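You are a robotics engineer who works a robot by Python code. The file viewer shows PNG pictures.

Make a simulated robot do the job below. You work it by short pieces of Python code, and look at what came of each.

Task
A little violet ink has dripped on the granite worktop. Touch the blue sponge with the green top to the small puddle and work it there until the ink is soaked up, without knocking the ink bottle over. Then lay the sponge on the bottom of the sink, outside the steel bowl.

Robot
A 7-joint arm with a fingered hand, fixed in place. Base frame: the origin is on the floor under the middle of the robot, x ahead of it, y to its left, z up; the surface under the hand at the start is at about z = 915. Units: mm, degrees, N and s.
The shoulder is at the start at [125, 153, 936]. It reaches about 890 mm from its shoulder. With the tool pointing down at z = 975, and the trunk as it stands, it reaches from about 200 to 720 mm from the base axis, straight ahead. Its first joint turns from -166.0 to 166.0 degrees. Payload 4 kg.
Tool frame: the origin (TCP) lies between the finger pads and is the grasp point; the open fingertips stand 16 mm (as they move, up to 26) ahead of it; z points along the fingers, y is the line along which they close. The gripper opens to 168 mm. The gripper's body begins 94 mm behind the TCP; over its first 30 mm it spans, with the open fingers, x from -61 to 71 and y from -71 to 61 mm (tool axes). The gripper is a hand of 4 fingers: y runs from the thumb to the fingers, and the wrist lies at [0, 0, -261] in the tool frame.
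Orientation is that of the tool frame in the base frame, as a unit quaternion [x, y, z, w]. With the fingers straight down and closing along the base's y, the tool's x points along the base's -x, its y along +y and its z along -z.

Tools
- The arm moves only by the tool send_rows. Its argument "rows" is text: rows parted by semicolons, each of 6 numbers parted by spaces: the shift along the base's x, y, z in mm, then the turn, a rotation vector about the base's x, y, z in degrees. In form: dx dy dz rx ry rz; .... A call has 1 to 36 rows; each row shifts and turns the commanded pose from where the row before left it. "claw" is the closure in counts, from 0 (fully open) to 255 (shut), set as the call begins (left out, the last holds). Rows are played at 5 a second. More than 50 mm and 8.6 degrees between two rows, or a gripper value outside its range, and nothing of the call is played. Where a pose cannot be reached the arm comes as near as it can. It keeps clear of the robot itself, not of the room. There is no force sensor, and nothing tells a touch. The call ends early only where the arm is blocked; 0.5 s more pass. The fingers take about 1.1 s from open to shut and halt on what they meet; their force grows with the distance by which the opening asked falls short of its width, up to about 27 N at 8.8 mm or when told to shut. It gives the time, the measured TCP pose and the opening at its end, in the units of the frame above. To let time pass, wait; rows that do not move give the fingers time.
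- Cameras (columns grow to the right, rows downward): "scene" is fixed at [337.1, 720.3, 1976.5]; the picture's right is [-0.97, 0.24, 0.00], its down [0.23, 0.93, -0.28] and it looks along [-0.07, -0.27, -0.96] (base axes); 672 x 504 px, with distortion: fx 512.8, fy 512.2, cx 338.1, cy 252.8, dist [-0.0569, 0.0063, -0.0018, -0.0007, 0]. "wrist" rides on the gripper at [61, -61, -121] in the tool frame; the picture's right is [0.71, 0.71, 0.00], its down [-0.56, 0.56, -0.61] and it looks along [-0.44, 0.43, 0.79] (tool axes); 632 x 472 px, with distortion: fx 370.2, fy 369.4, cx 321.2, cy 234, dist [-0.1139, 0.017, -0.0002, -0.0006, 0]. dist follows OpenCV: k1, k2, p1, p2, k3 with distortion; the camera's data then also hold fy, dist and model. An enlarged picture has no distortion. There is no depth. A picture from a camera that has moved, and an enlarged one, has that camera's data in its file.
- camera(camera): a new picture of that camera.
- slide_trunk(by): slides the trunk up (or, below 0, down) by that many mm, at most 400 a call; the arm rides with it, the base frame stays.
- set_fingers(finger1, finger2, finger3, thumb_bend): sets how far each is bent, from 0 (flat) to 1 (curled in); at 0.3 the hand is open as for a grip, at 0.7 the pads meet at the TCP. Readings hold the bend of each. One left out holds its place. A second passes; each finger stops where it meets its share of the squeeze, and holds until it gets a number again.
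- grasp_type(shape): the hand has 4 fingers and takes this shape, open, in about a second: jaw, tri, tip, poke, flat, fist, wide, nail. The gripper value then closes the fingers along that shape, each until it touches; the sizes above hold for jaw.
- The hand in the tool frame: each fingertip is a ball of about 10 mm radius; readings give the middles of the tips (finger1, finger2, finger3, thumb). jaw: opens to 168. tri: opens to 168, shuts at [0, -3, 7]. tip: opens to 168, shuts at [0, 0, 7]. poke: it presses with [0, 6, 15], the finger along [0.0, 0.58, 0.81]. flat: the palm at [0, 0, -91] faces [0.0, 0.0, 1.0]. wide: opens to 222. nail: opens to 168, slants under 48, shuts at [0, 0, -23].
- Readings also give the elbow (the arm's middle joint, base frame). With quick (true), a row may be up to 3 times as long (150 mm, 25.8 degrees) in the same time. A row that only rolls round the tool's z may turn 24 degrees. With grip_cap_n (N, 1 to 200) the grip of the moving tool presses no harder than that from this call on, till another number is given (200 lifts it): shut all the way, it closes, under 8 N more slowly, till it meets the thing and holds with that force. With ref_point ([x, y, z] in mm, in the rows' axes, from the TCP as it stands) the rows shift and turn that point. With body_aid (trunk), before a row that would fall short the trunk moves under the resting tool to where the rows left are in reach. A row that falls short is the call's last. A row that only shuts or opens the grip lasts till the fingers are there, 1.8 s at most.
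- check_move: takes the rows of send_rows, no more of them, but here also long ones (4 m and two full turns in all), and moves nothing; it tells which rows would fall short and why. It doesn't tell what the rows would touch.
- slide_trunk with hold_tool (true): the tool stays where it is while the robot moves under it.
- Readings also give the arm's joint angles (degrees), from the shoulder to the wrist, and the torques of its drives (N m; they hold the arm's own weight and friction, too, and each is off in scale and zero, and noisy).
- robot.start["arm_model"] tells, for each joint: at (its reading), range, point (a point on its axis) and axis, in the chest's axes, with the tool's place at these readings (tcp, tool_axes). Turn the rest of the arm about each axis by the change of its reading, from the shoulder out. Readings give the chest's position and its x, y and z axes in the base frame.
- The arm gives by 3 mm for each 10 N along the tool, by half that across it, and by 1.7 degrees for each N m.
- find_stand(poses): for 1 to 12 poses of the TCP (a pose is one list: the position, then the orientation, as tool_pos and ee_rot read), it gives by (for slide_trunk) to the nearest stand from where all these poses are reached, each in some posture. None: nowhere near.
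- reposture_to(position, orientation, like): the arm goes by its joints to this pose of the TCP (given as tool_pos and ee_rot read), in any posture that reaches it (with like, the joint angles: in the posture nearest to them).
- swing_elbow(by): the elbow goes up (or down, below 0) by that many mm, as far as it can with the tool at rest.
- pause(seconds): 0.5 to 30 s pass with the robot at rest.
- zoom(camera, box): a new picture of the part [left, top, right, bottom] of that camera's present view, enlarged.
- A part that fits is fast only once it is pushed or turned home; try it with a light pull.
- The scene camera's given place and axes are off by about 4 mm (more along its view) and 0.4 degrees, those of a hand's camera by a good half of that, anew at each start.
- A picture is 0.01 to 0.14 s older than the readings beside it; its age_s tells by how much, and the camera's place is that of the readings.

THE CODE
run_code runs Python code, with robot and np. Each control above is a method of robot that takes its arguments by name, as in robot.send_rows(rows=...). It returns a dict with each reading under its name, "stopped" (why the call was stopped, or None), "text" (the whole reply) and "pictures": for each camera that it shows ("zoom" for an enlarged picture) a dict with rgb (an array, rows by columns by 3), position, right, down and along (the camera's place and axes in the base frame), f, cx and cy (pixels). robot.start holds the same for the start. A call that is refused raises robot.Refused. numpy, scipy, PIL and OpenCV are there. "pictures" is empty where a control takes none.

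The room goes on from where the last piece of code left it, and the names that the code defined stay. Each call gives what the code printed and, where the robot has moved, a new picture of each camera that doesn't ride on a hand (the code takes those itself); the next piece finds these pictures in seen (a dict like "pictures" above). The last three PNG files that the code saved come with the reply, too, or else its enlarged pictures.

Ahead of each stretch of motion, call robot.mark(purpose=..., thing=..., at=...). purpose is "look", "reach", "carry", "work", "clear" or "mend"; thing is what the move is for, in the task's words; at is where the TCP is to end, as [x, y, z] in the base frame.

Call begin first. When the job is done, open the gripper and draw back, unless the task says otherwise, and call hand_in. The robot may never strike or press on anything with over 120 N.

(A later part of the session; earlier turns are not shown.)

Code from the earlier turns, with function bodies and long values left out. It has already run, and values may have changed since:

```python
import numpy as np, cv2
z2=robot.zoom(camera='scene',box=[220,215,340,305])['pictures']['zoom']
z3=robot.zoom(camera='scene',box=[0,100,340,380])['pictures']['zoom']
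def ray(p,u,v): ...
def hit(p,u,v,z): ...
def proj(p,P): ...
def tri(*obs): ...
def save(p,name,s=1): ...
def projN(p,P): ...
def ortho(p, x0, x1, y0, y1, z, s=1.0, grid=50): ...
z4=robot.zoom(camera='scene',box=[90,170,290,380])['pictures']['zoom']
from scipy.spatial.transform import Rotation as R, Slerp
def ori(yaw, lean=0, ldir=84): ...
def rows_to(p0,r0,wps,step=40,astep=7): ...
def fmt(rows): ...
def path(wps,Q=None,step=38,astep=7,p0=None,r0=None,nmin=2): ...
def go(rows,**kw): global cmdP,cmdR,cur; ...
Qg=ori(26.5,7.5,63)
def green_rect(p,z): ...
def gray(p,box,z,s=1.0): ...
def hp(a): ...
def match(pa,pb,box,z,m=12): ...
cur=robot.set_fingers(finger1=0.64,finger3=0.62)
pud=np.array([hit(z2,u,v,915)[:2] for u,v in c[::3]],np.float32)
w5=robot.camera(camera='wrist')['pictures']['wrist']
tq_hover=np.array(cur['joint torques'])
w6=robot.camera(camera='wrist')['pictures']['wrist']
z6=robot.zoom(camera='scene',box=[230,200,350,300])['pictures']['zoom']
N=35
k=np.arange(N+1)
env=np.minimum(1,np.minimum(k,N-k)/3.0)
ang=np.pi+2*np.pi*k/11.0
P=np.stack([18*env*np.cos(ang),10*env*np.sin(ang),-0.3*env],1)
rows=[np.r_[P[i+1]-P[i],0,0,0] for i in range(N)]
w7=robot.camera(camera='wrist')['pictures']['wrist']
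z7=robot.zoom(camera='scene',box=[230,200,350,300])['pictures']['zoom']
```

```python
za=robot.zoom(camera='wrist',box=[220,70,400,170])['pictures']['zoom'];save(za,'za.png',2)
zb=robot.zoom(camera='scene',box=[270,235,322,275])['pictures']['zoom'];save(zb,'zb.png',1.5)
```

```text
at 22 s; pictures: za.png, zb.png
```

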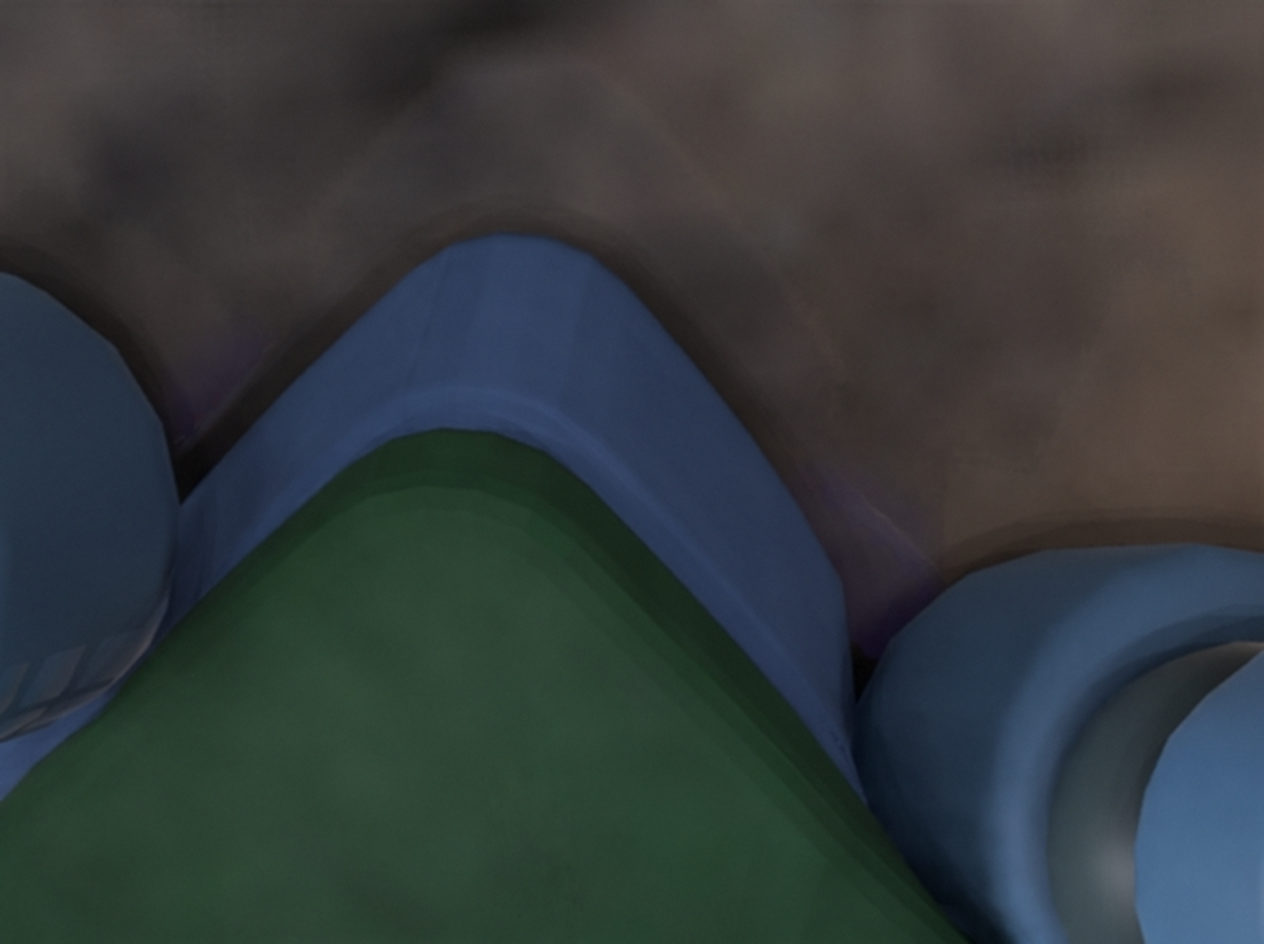

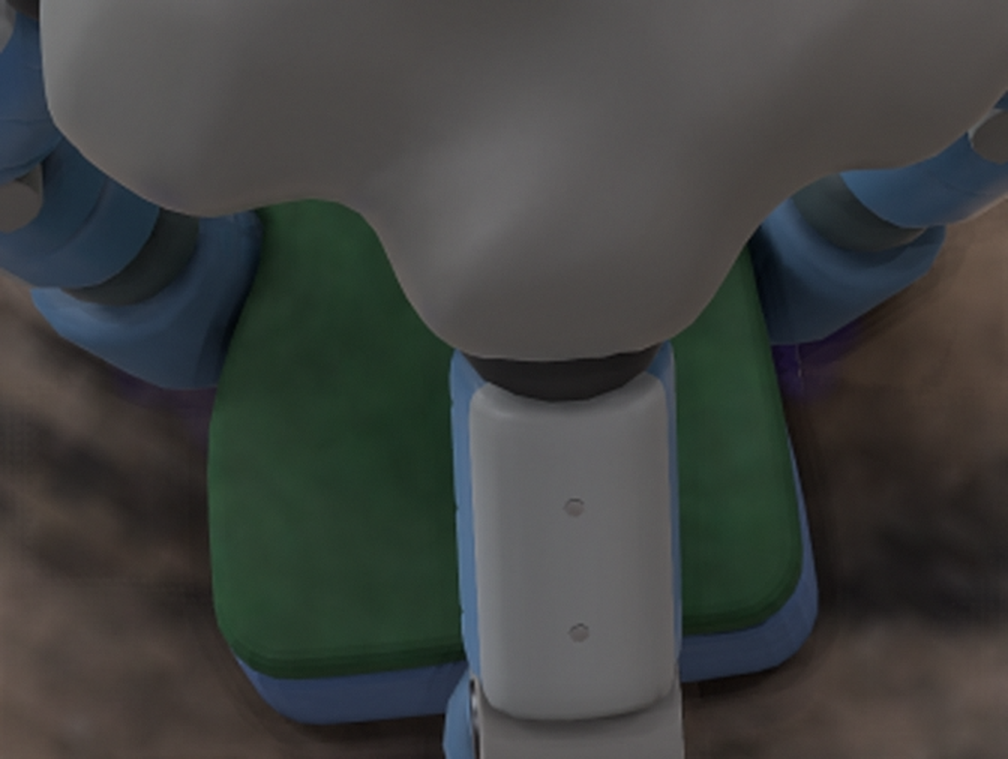

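```python
robot.mark(purpose='work',thing='the sponge over the rest of the ink',at=[372,367,937])
N=36;k=np.arange(N+1)
env=np.minimum(1,k/3.0)
ang=2*np.pi*(k-N)/13.0
a=np.array([1,-1])/2**.5;b=np.array([1,1])/2**.5
XY=env[:,None]*(np.array([-3,-3])+33*np.cos(ang)[:,None]*a+21*np.sin(ang)[:,None]*b)
P=np.c_[XY,-1.2*env]
rows=[np.r_[P[i+1]-P[i],0,0,0] for i in range(N)]
print('min clearance',np.min(np.linalg.norm(XY+[387,431]-np.array([451,453]),axis=1))-29)
print(robot.check_move(rows=fmt(rows))['text'][:60])
go(rows)
print(np.array(cur['joint torques'])-tq_hover)
w8=robot.camera(camera='wrist')['pictures']['wrist'];save(w8,'w8.png',2)
z8=robot.zoom(camera='scene',box=[245,205,345,295])['pictures']['zoom'];save(z8,'z8.png',1.8)
```

```text
min clearance 20.010589822008896
every row is in reach
fingertips at the last pose, as now be
t: 29.2
tool_pos: [372.6, 366.9, 938.8]
ee_rot: [0.065, 0.996, 0.036, 0.054]
opening: 42.7
shape: fingers
bend: [0.62, 0.48, 0.58, 0.5]
fingertips: [[25.4, -0.4, 7.5], [0.5, 55.3, 6.6], [-33.4, -0.3, 8.8], [-0.4, -50.9, 6.4]]
joint angles: [-28.6, -35.9, 7.0, 125.3, 5.6, 41.5, -22.1]
joint torques: [0.69, 0.31, -8.3, -4.99, 0.45, -0.29, -0.05]
elbow: [235.8, 142.6, 1361.9]
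joints allow a turn about the tool's z of: [210.0, -150.0]
trunk travel left (down, up): [-590.0, 0.0]
chest position: [-0.7, -0.2, 1105.6]
chest axes: [[1.0, -0.0001, 0.0003], [0.0001, 1.0, 0.0], [-0.0003, 0.0, 1.0]]
cmd [372.3 366.7 936.3] stopped None
[ 0.8  0.3  0.5  0.2  0.2 -0.2 -0. ]
at 29 s; pictures: scene, w8.png, z8.png
```

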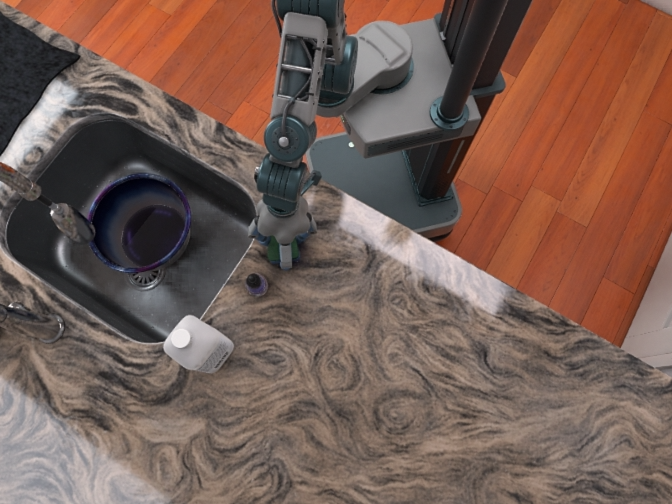

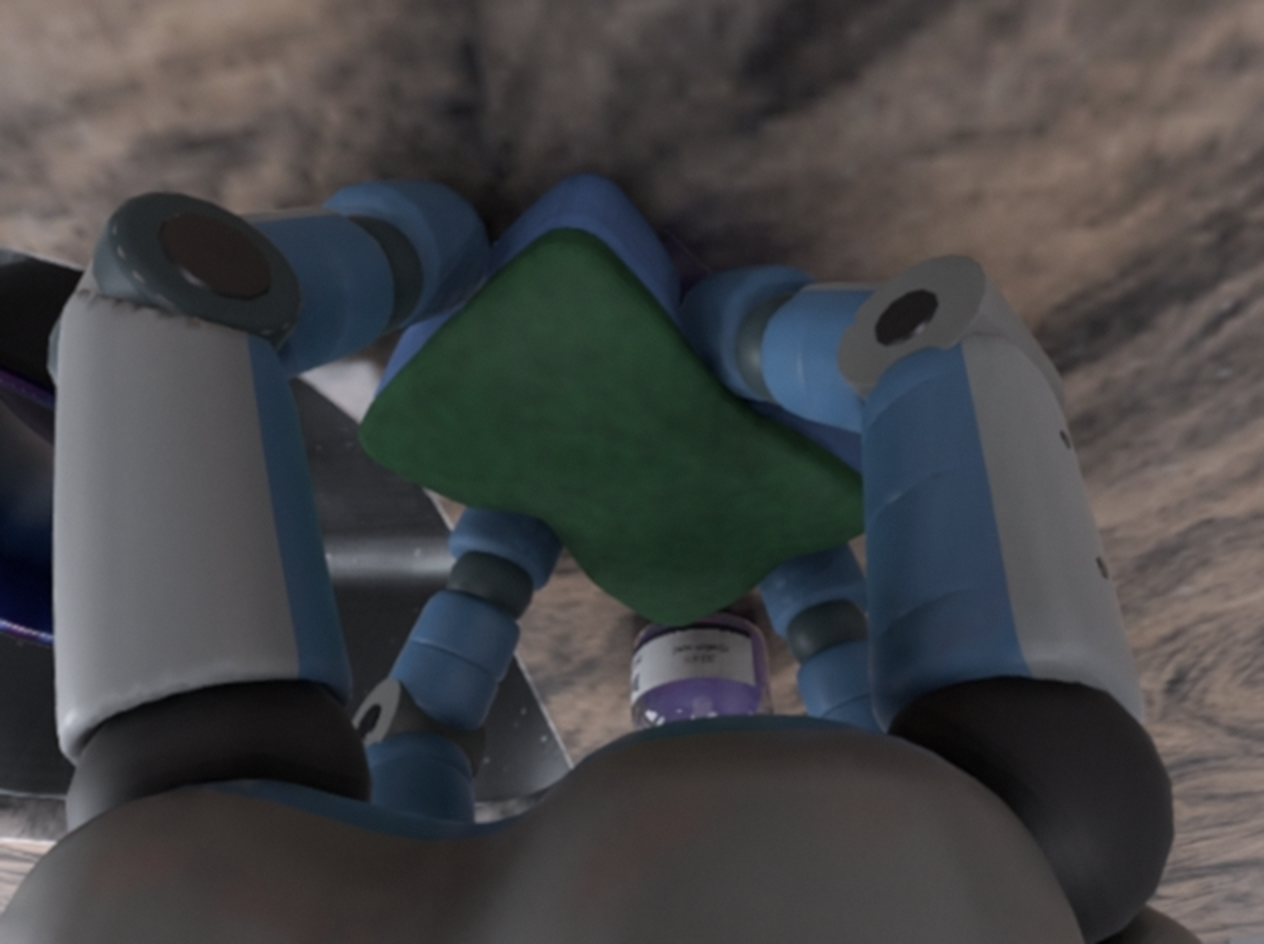

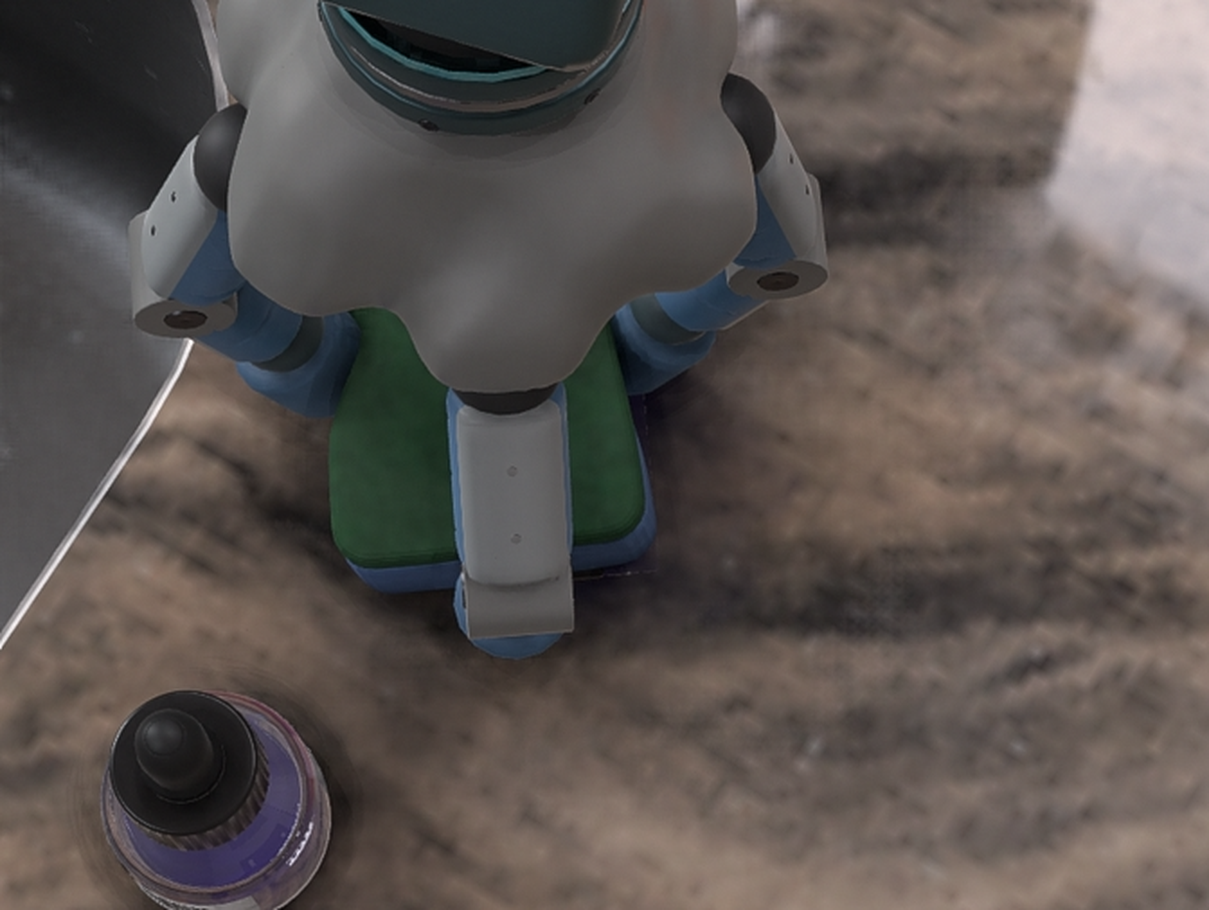

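```python
def violet(p,box=[280,440,320,480],s=5):
    a=ortho(p,*box,915,s,0)
    f=cv2.GaussianBlur(a.astype(np.float32),(0,0),4)+1
    idx=(0.7*np.log(f[...,2])+0.3*np.log(f[...,0])-np.log(f[...,1]))
    v=np.clip((idx+0.08)/0.3,0,1)
    cm=cv2.applyColorMap((v*255).astype(np.uint8),cv2.COLORMAP_VIRIDIS)[...,::-1].copy()
    pp=np.c_[(pud[:,0]-box[0])*s,(box[3]-pud[:,1])*s].astype(np.int32)
    cv2.polylines(cm,[pp],True,(255,0,0),1)
    a=np.clip(a.astype(float)*1.5,0,255).astype(np.uint8)
    return np.hstack([a,cm]),idx
v8,i8=violet(z8);v7,_=violet(z7);v2,_=violet(z2)
save(np.vstack([v2,v7,v8]),'v.png',0.6)
```

```text
at 29 s; pictures: v.png
```

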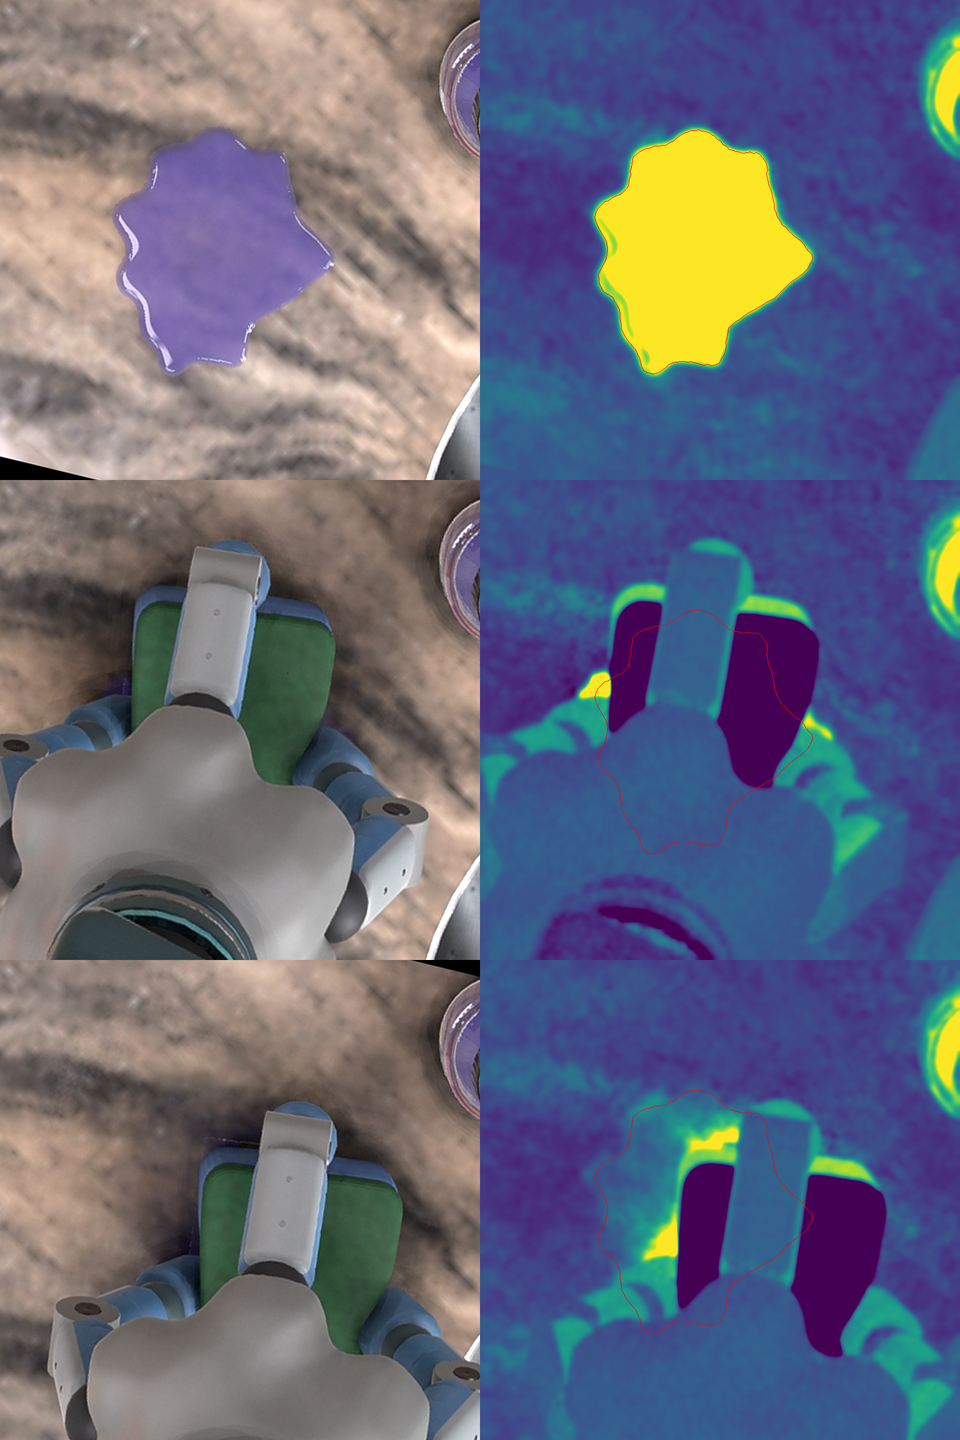

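```python
robot.mark(purpose='work',thing='the sponge over the last of the ink',at=[372,367,936])
cur=robot.set_fingers(finger1=0.58,finger3=0.565)
print(cur['bend'],cur['fingertips'])
N=36;k=np.arange(N+1)
ang=2*np.pi*k/12.0
sc=1-0.3*np.sin(np.pi*k/N)**2
XY=np.array([-3,-3])+sc[:,None]*(33*np.cos(ang)[:,None]*a+21*np.sin(ang)[:,None]*b)
P=np.c_[XY,-1.2*np.minimum(1,k/3.0)]
rows=[np.r_[P[i+1]-P[i],0,0,0] for i in range(N)]
go(rows)
print(np.array(cur['joint torques'])-tq_hover)
w9=robot.camera(camera='wrist')['pictures']['wrist'];save(w9,'w9.png',2)
z9=robot.zoom(camera='scene',box=[245,205,345,295])['pictures']['zoom']
v9,i9=violet(z9);save(np.vstack([v8,v9]),'v.png',0.7)
```

```text
[0.56, 0.48, 0.55, 0.5] [[38.8, -0.3, 6.8], [0.5, 55.3, 6.6], [-40.8, -0.4, 7.3], [-0.4, -50.9, 6.4]]
t: 37.9
tool_pos: [370.1, 364.4, 936.0]
ee_rot: [0.065, 0.996, 0.034, 0.052]
opening: 47.9
shape: fingers
bend: [0.57, 0.48, 0.55, 0.5]
fingertips: [[37.1, 0.2, 6.5], [0.5, 55.3, 6.6], [-40.6, 0.7, 7.2], [-0.4, -50.9, 6.4]]
joint angles: [-28.1, -36.8, 7.0, 125.4, 5.6, 41.6, -21.6]
joint torques: [0.54, 0.62, -6.84, -4.24, 0.57, -0.57, -0.05]
elbow: [235.8, 142.6, 1361.9]
joints allow a turn about the tool's z of: [210.0, -150.0]
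trunk travel left (down, up): [-590.0, 0.0]
chest position: [-0.9, -0.3, 1105.6]
chest axes: [[1.0, 0.0, 0.0005], [0.0, 1.0, 0.0001], [-0.0005, -0.0001, 1.0]]
cmd [372.3 366.7 935.1] stopped None
[ 0.7  0.6  2.   1.   0.3 -0.4 -0. ]
at 38 s; pictures: scene, w9.png, v.png
```

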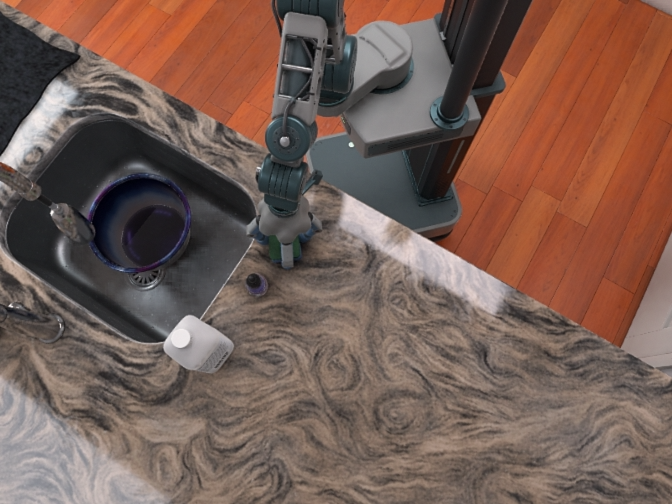

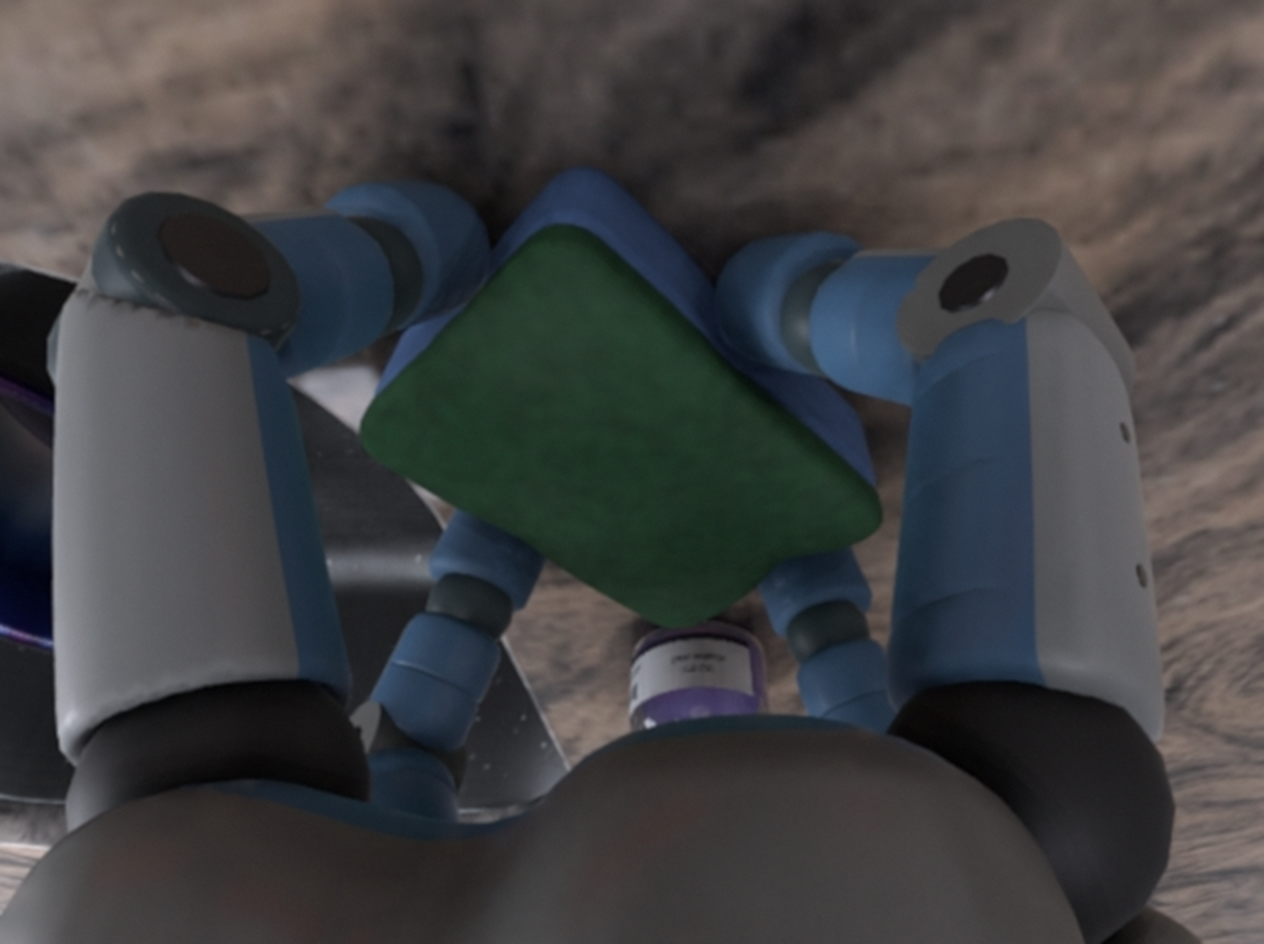

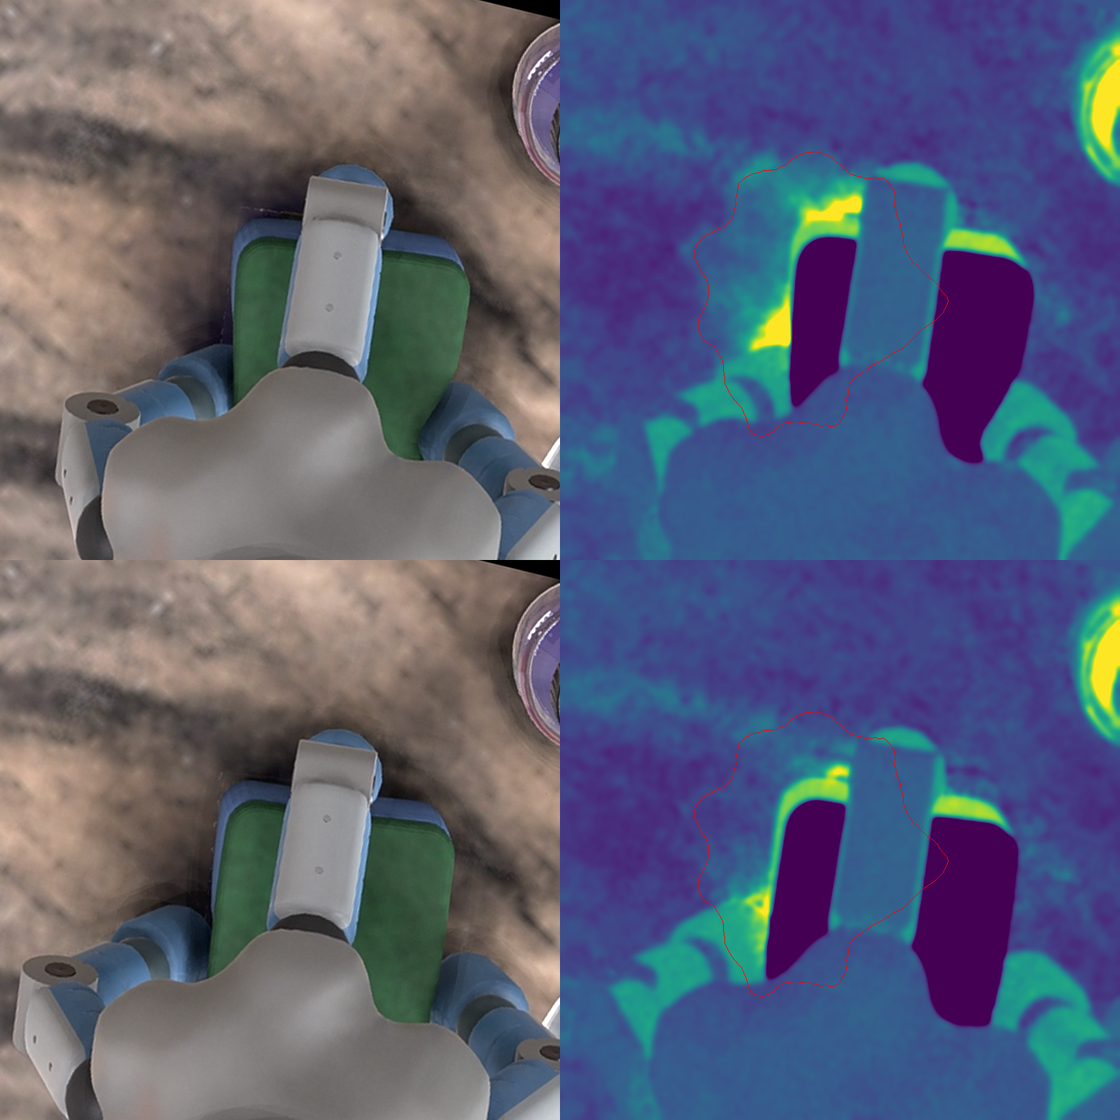

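```python
from scipy.optimize import least_squares
def uvw(P):
    P=np.array(P,float);return np.r_[(P[0]+P[1])/2**.5,(P[0]-P[1])/2**.5,P[2:]]
def xy(u,v): return np.array([(u+v)/2**.5,(u-v)/2**.5])
rim=[(z4,x/2,y/2) for x,y in [(450,18),(600,70),(681,215),(640,370),(530,465),(390,491),(250,440),(183,240),(270,85)]]
rimw=[(w5,x/2,y/2) for x,y in [(0,338),(50,368),(0,598),(50,607)]]+[(w6,x/2,y/2) for x,y in [(0,400),(50,438),(0,641),(50,648)]]+[(w9,x/2,y/2) for x,y in [(0,378),(48,400),(0,632),(50,650)]]
def res(q): return [np.linalg.norm(hit(p,u,v,q[2])[:2]-q[:2])-q[3] for p,u,v in rim+rimw]
s=least_squares(res,[710,200,810,126]);print(s.x,uvw(s.x[:3]),np.round(s.fun,1))
for uv in [(730,715),(850,535),(960,380),(1000,240),(900,60),(480,832),(300,765),(0,570)]: print('rim',uvw(hit(z4,uv[0]/2,uv[1]/2,915)))
for uv in [(8,240),(60,135),(110,65),(210,28),(350,85)]: print('rim3',uvw(hit(z3,*uv,915)))
for z in [680,700,720,740]: print('drain',z,uvw(hit(z4,464/2,490/2,z)),np.linalg.norm(hit(z4,362/2,490/2,z)-hit(z4,565/2,485/2,z)))
zl=robot.zoom(camera='wrist',box=[0,110,320,430])['pictures']['zoom']
save(np.clip(255*(zl['rgb']/255.)**0.6,0,255).astype(np.uint8),'zl.png',2)
zs=robot.zoom(camera='scene',box=[130,220,270,350])['pictures']['zoom']
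save(np.clip(255*(zs['rgb']/255.)**0.7,0,255).astype(np.uint8),'zs.png',2)
```

```text
[705.3 211.  831.5 123.9] [647.9 349.5 831.5] [ 2.   0.2  2.7  4.3  3.7  0.7  0.7 -1.   2.4 -2.9 -4.8  9.9  2.4  1.3
 -3.3 -1.  -5.8 -0.5 -0.7 -6.5 -3.9]
rim [758.6  57.8 915. ]
rim [664.7  59.3 915. ]
rim [579.   57.9 915. ]
rim [513.2  80.2 915. ]
rim [462.7 171.3 915. ]
rim [856.3 120.5 915. ]
rim [874.1 205.1 915. ]
rim [875.4 373.8 915. ]
rim3 [843.1 562.3 915. ]
rim3 [700.8 602.4 915. ]
rim3 [589.7 613.4 915. ]
rim3 [477.6 535.6 915. ]
rim3 [448.5 326.1 915. ]
drain 680 [736.1 328.1 680. ] 111.42775039477854
drain 700 [736.3 318.9 700. ] 109.70884950168524
drain 720 [736.5 309.6 720. ] 107.9899486085918
drain 740 [736.6 300.4 740. ] 106.27104771549841
at 38 s; pictures: zl.png, zs.png
```

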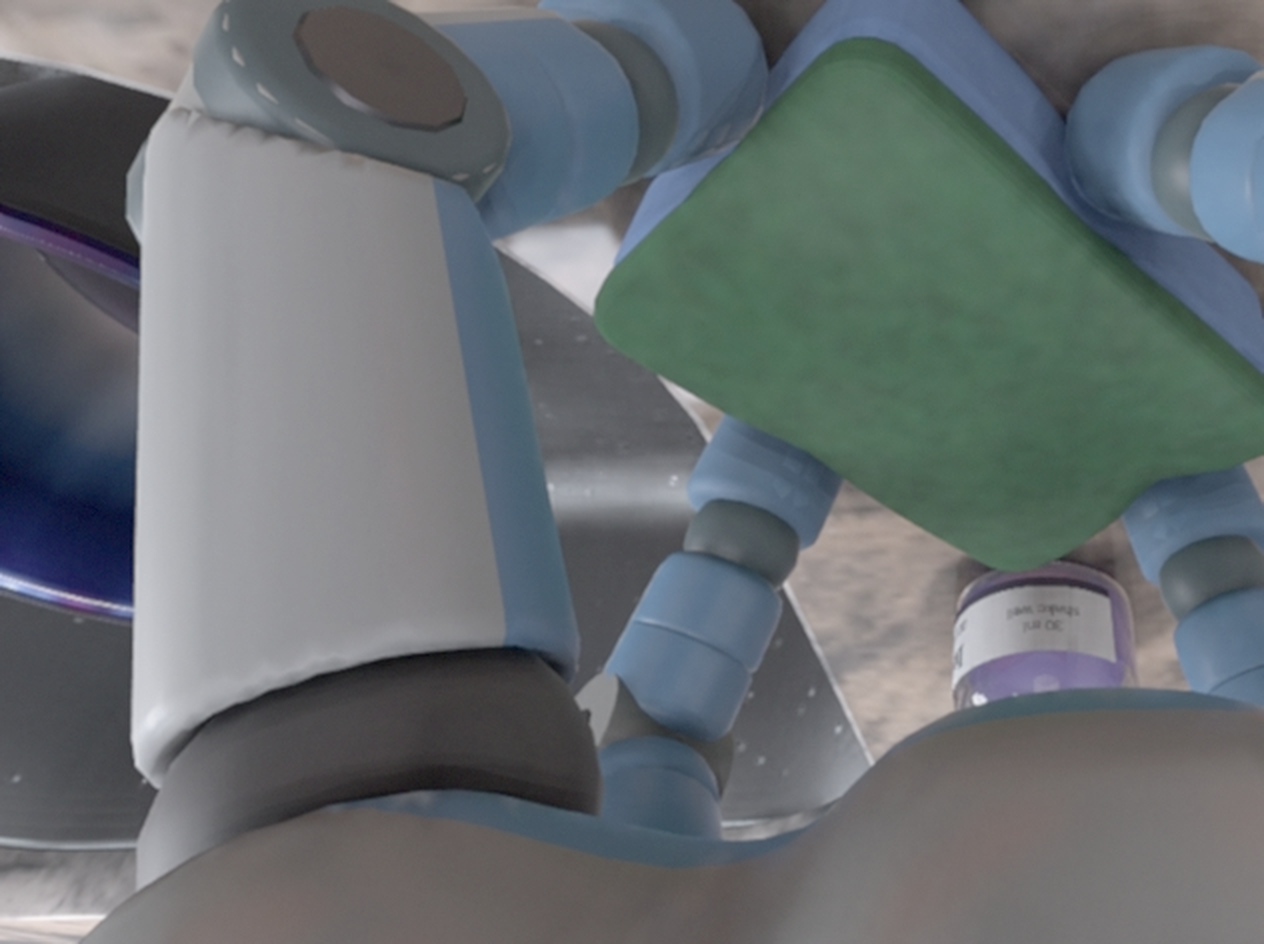

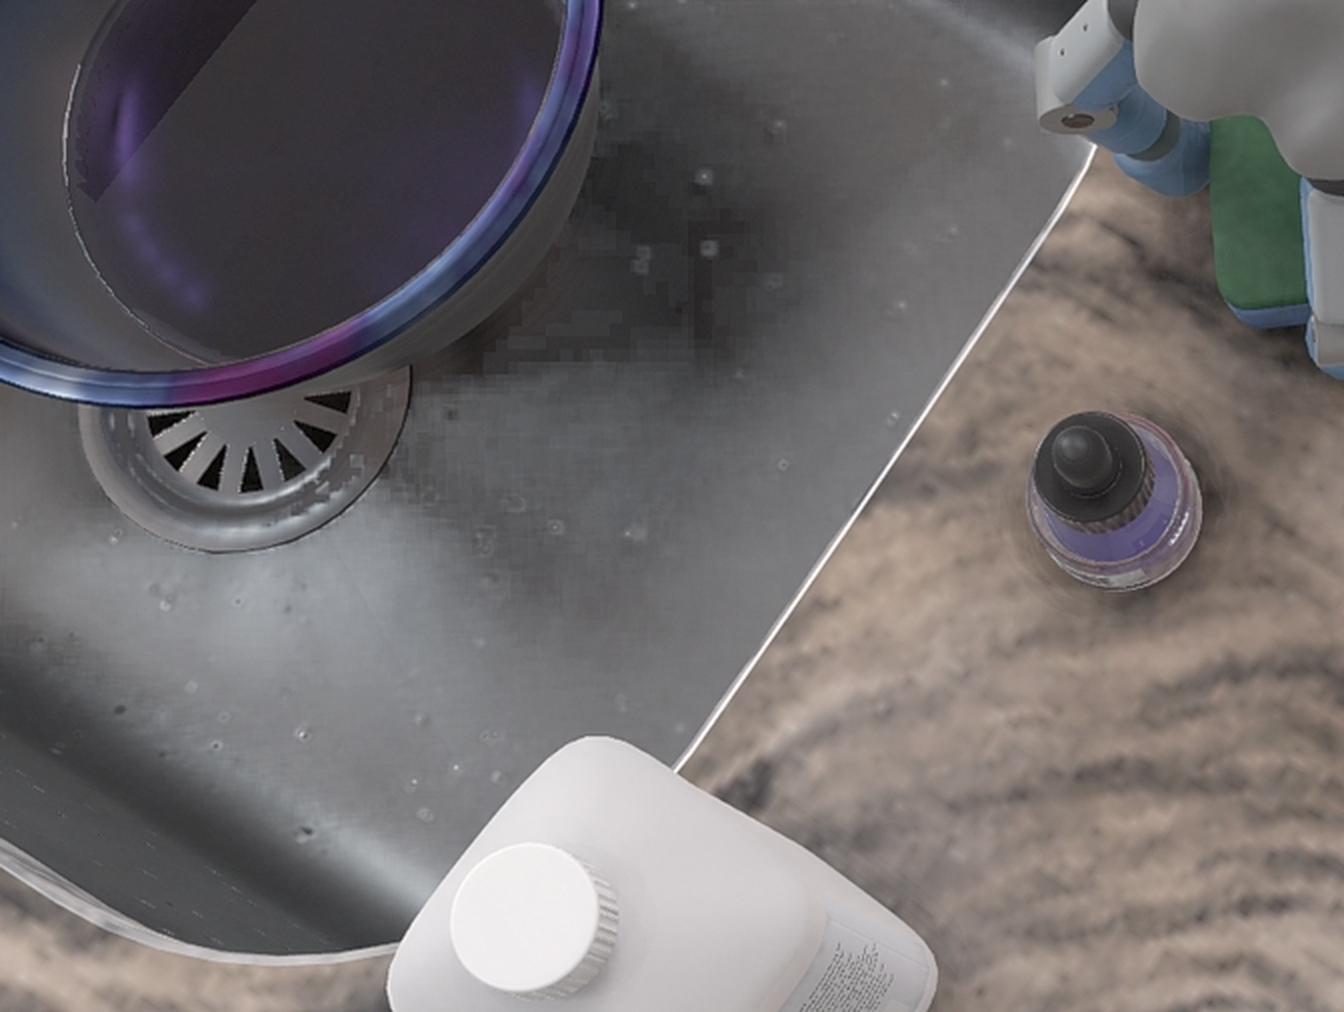

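```python
tgt=xy(648,152);print(tgt)
Qs=R.from_euler('z',-26.5,degrees=True)*Qg
rows=path([[375,361,962],[410,328,995],[490,322,1003],[tgt[0]-3,tgt[1]-3,985]],Qs,step=36)
print(np.array(rows))
down=[np.array([0,0,-40,0,0,0])]*7
ck=robot.check_move(rows=fmt(rows+down))['text'];print(ck)
if 'every row' in ck:
    robot.mark(purpose='carry',thing='the sponge, to the bottom of the sink beside the steel bowl',at=[float(tgt[0]),float(tgt[1]),710])
    go(rows)
    w10=robot.camera(camera='wrist')['pictures']['wrist'];save(np.clip(255*(w10['rgb']/255.)**0.75,0,255).astype(np.uint8),'w10.png',2)
    z10=robot.zoom(camera='scene',box=[245,205,345,295])['pictures']['zoom']
    v10,i10=violet(z10);save(np.vstack([v2,v10]),'v.png',0.7)
```

```text
[565.7 350.7]
[[  1.3  -3.1  18.7  -0.    0.    0.5]
 [  6.4 -10.1  19.4  -0.    0.    0.8]
 [ 20.  -20.8  17.9  -0.    0.    0.9]
 [ 27.   -7.2   7.2  -0.    0.    1. ]
 [ 35.5  -2.8   3.8  -0.    0.    1. ]
 [ 33.6  -0.5   0.9  -0.    0.    1. ]
 [ 28.    6.3  -4.2  -0.    0.    0.9]
 [ 22.7  10.2  -7.1  -0.    0.    0.8]
 [ 15.9   8.9  -6.5  -0.    0.    0.5]]
every row is in reach
fingertips at the last pose, as now bent (base frame): [[527.0, 348.0, 695.0], [563.0, 403.0, 703.0], [604.0, 348.0, 703.0], [564.0, 297.0, 695.0]]
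t: 40.2
tool_pos: [562.1, 348.2, 985.4]
ee_rot: [0.001, 0.998, 0.038, 0.052]
opening: 48.8
shape: fingers
bend: [0.56, 0.48, 0.55, 0.5]
fingertips: [[37.5, 0.2, 6.9], [0.5, 55.3, 6.6], [-40.6, 0.7, 7.2], [-0.2, -52.2, 6.9]]
joint angles: [-18.1, -23.2, 25.5, 88.4, 1.1, 58.8, -49.5]
joint torques: [0.48, -0.2, -13.44, -5.8, 0.11, -0.21, -0.06]
elbow: [327.4, 150.5, 1329.0]
joints allow a turn about the tool's z of: [230.0, -120.0]
trunk travel left (down, up): [-590.0, 0.0]
chest position: [-0.6, -0.1, 1105.6]
chest axes: [[1.0, 0.0, 0.0002], [0.0, 1.0, -0.0001], [-0.0002, 0.0001, 1.0]]
cmd [562.7 347.7 985. ] stopped None
at 40 s; pictures: scene, w10.png, v.png
```

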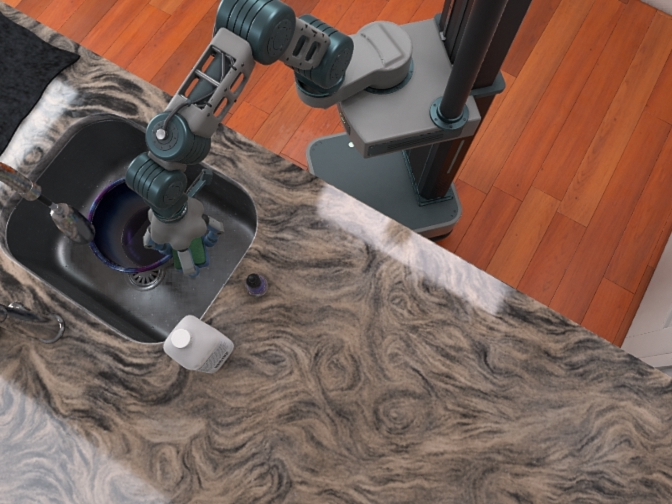

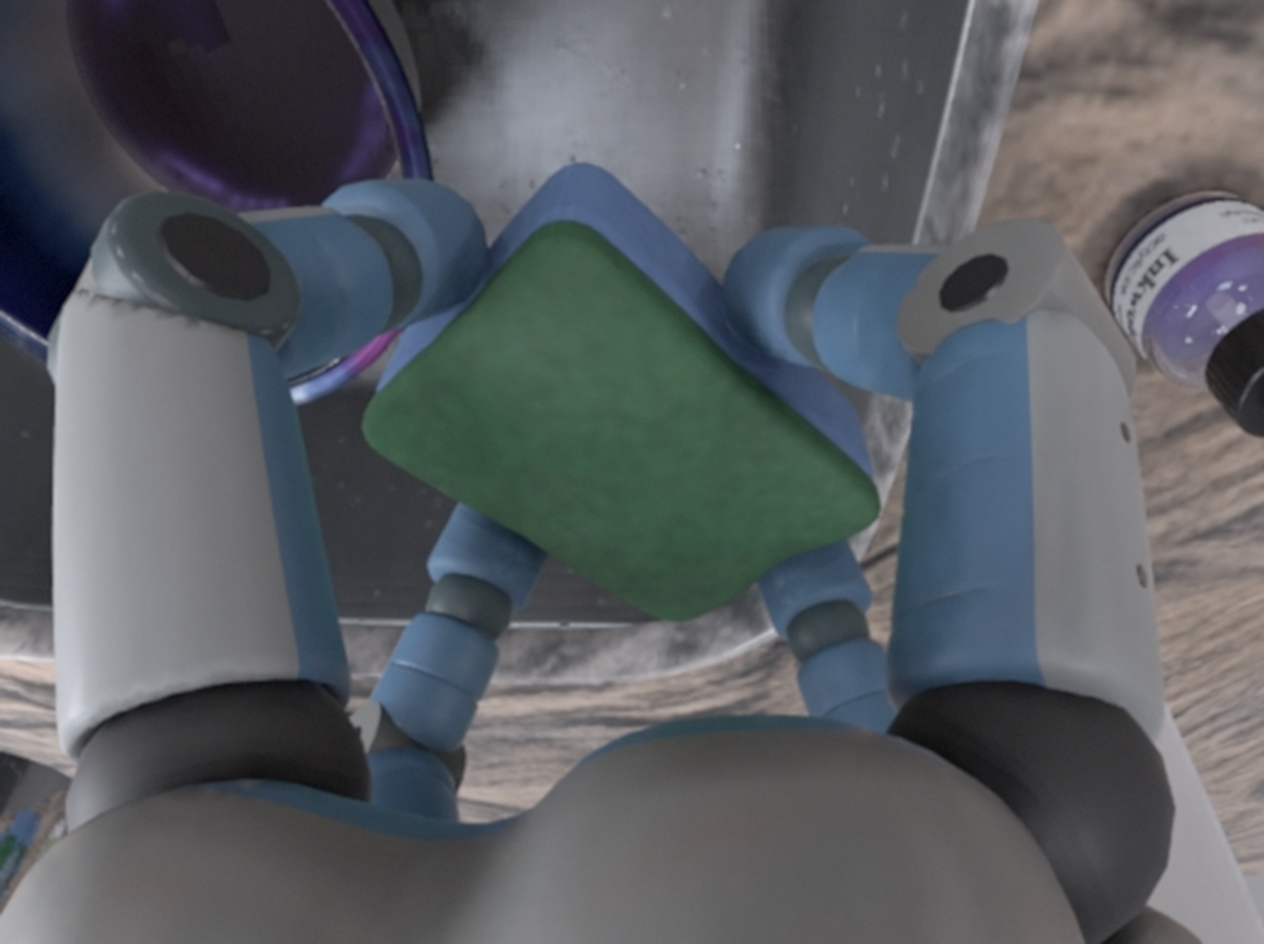

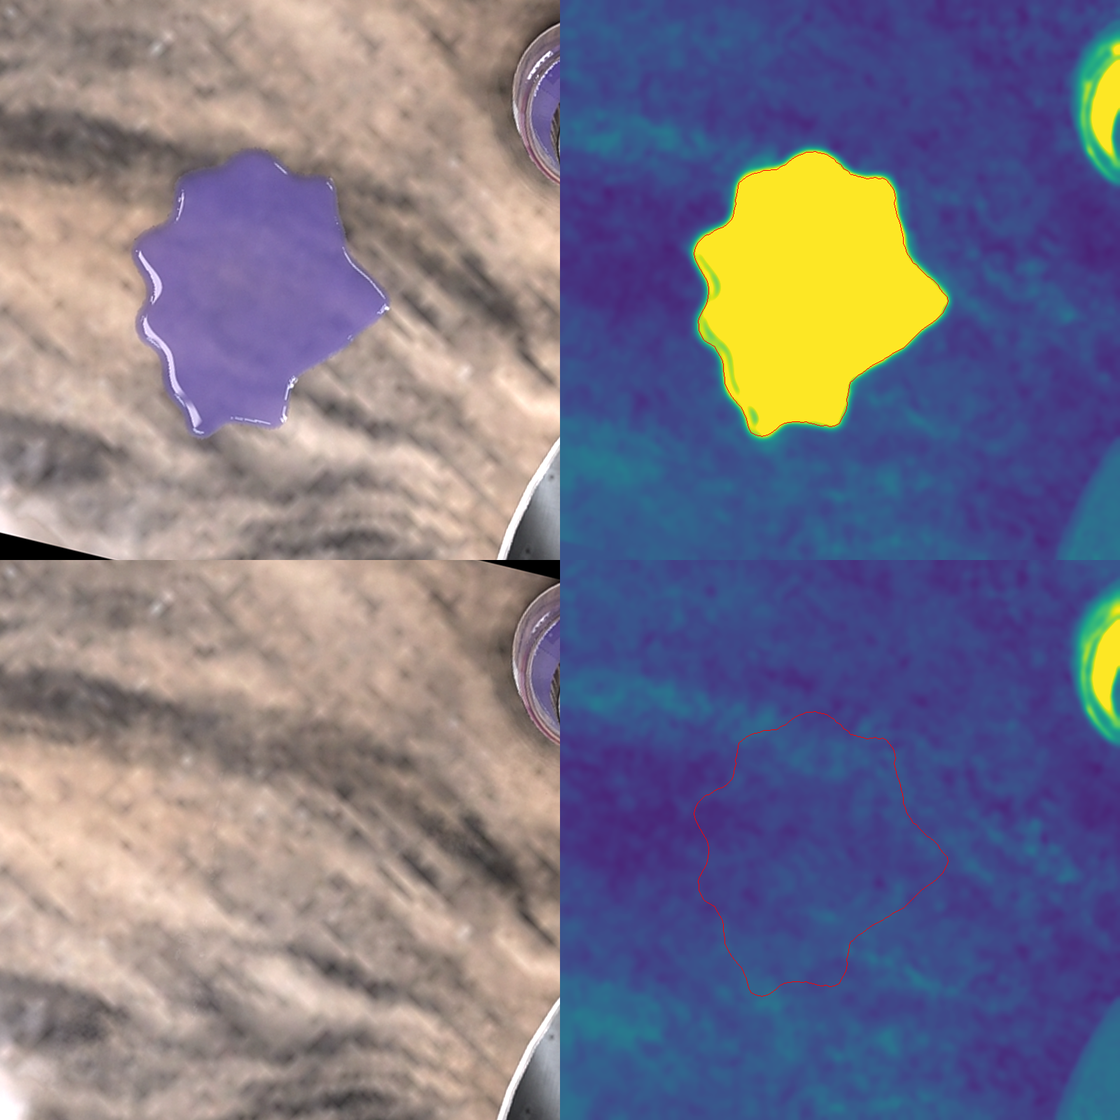

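```python
print('wall top',[uvw(hit(w10,x/2,y/2,915)) for x,y in [(1035,0),(995,150),(910,430)]])
print('wall ledge',[uvw(hit(w10,x/2,y/2,z)) for x,y in [(972,0),(922,230)] for z in (885,895)])
rimw2=[(w10,x/2,y/2) for x,y in [(368,0),(412,90),(432,170),(398,340),(350,383),(300,403),(0,335),(45,362)]]
def res(q): return [np.linalg.norm(hit(p,u,v,q[2])[:2]-q[:2]-(np.array([-3,0]) if p is z4 else 0))-q[3] for p,u,v in rim+rimw+rimw2]
s=least_squares(res,[710,200,810,126],loss='soft_l1');print(s.x,uvw(s.x[:3]),np.round(s.fun,1))
print('bowl edge',[uvw(hit(p,u,v,s.x[2])) for p,u,v in rimw2[:4]])
zt=robot.zoom(camera='wrist',box=[210,0,400,130])['pictures']['zoom']
def enh(a):
    g=cv2.cvtColor(a,cv2.COLOR_RGB2GRAY).astype(np.float32)
    h=(cv2.GaussianBlur(g,(0,0),1.2)-cv2.GaussianBlur(g,(0,0),10))
    return np.clip(128+10*h,0,255).astype(np.uint8)
box=[520,720,300,500]
A=ortho(zt,*box,690,3.2,0);B=ortho(zs,*box,690,3.2,0)
save(np.vstack([np.hstack([A,B]),np.repeat(np.hstack([enh(A),enh(B)])[...,None],3,2)]),'fl.png')
save(zt,'zt.png',2)
```

```text
wall top [array([577.5,  65.9, 915. ]), array([612. ,  65.3, 915. ]), array([705.6,  64.5, 915. ])]
wall ledge [array([584.3,  68.7, 885. ]), array([582.3,  72.5, 895. ]), array([649.5,  66.8, 885. ]), array([644.4,  70.7, 895. ])]
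[710.9 208.2 828.7 124.8] [649.9 355.5 828.7] [ 0.3  0.1  4.   6.2  5.2  1.2 -0.2 -3.6 -0.4 -1.7 -3.3  9.9  2.8  2.2
 -2.2  0.  -4.5  0.3  0.3 -6.  -3.  -0.1 -0.8 -1.3 -0.4 -0.1 -0.4  5.
  4.1]
bowl edge [array([596.2, 242.9, 828.7]), array([625.8, 233.8, 828.7]), array([655.2, 232.1, 828.7]), array([732.5, 262.5, 828.7])]
at 40 s; pictures: fl.png, zt.png
```

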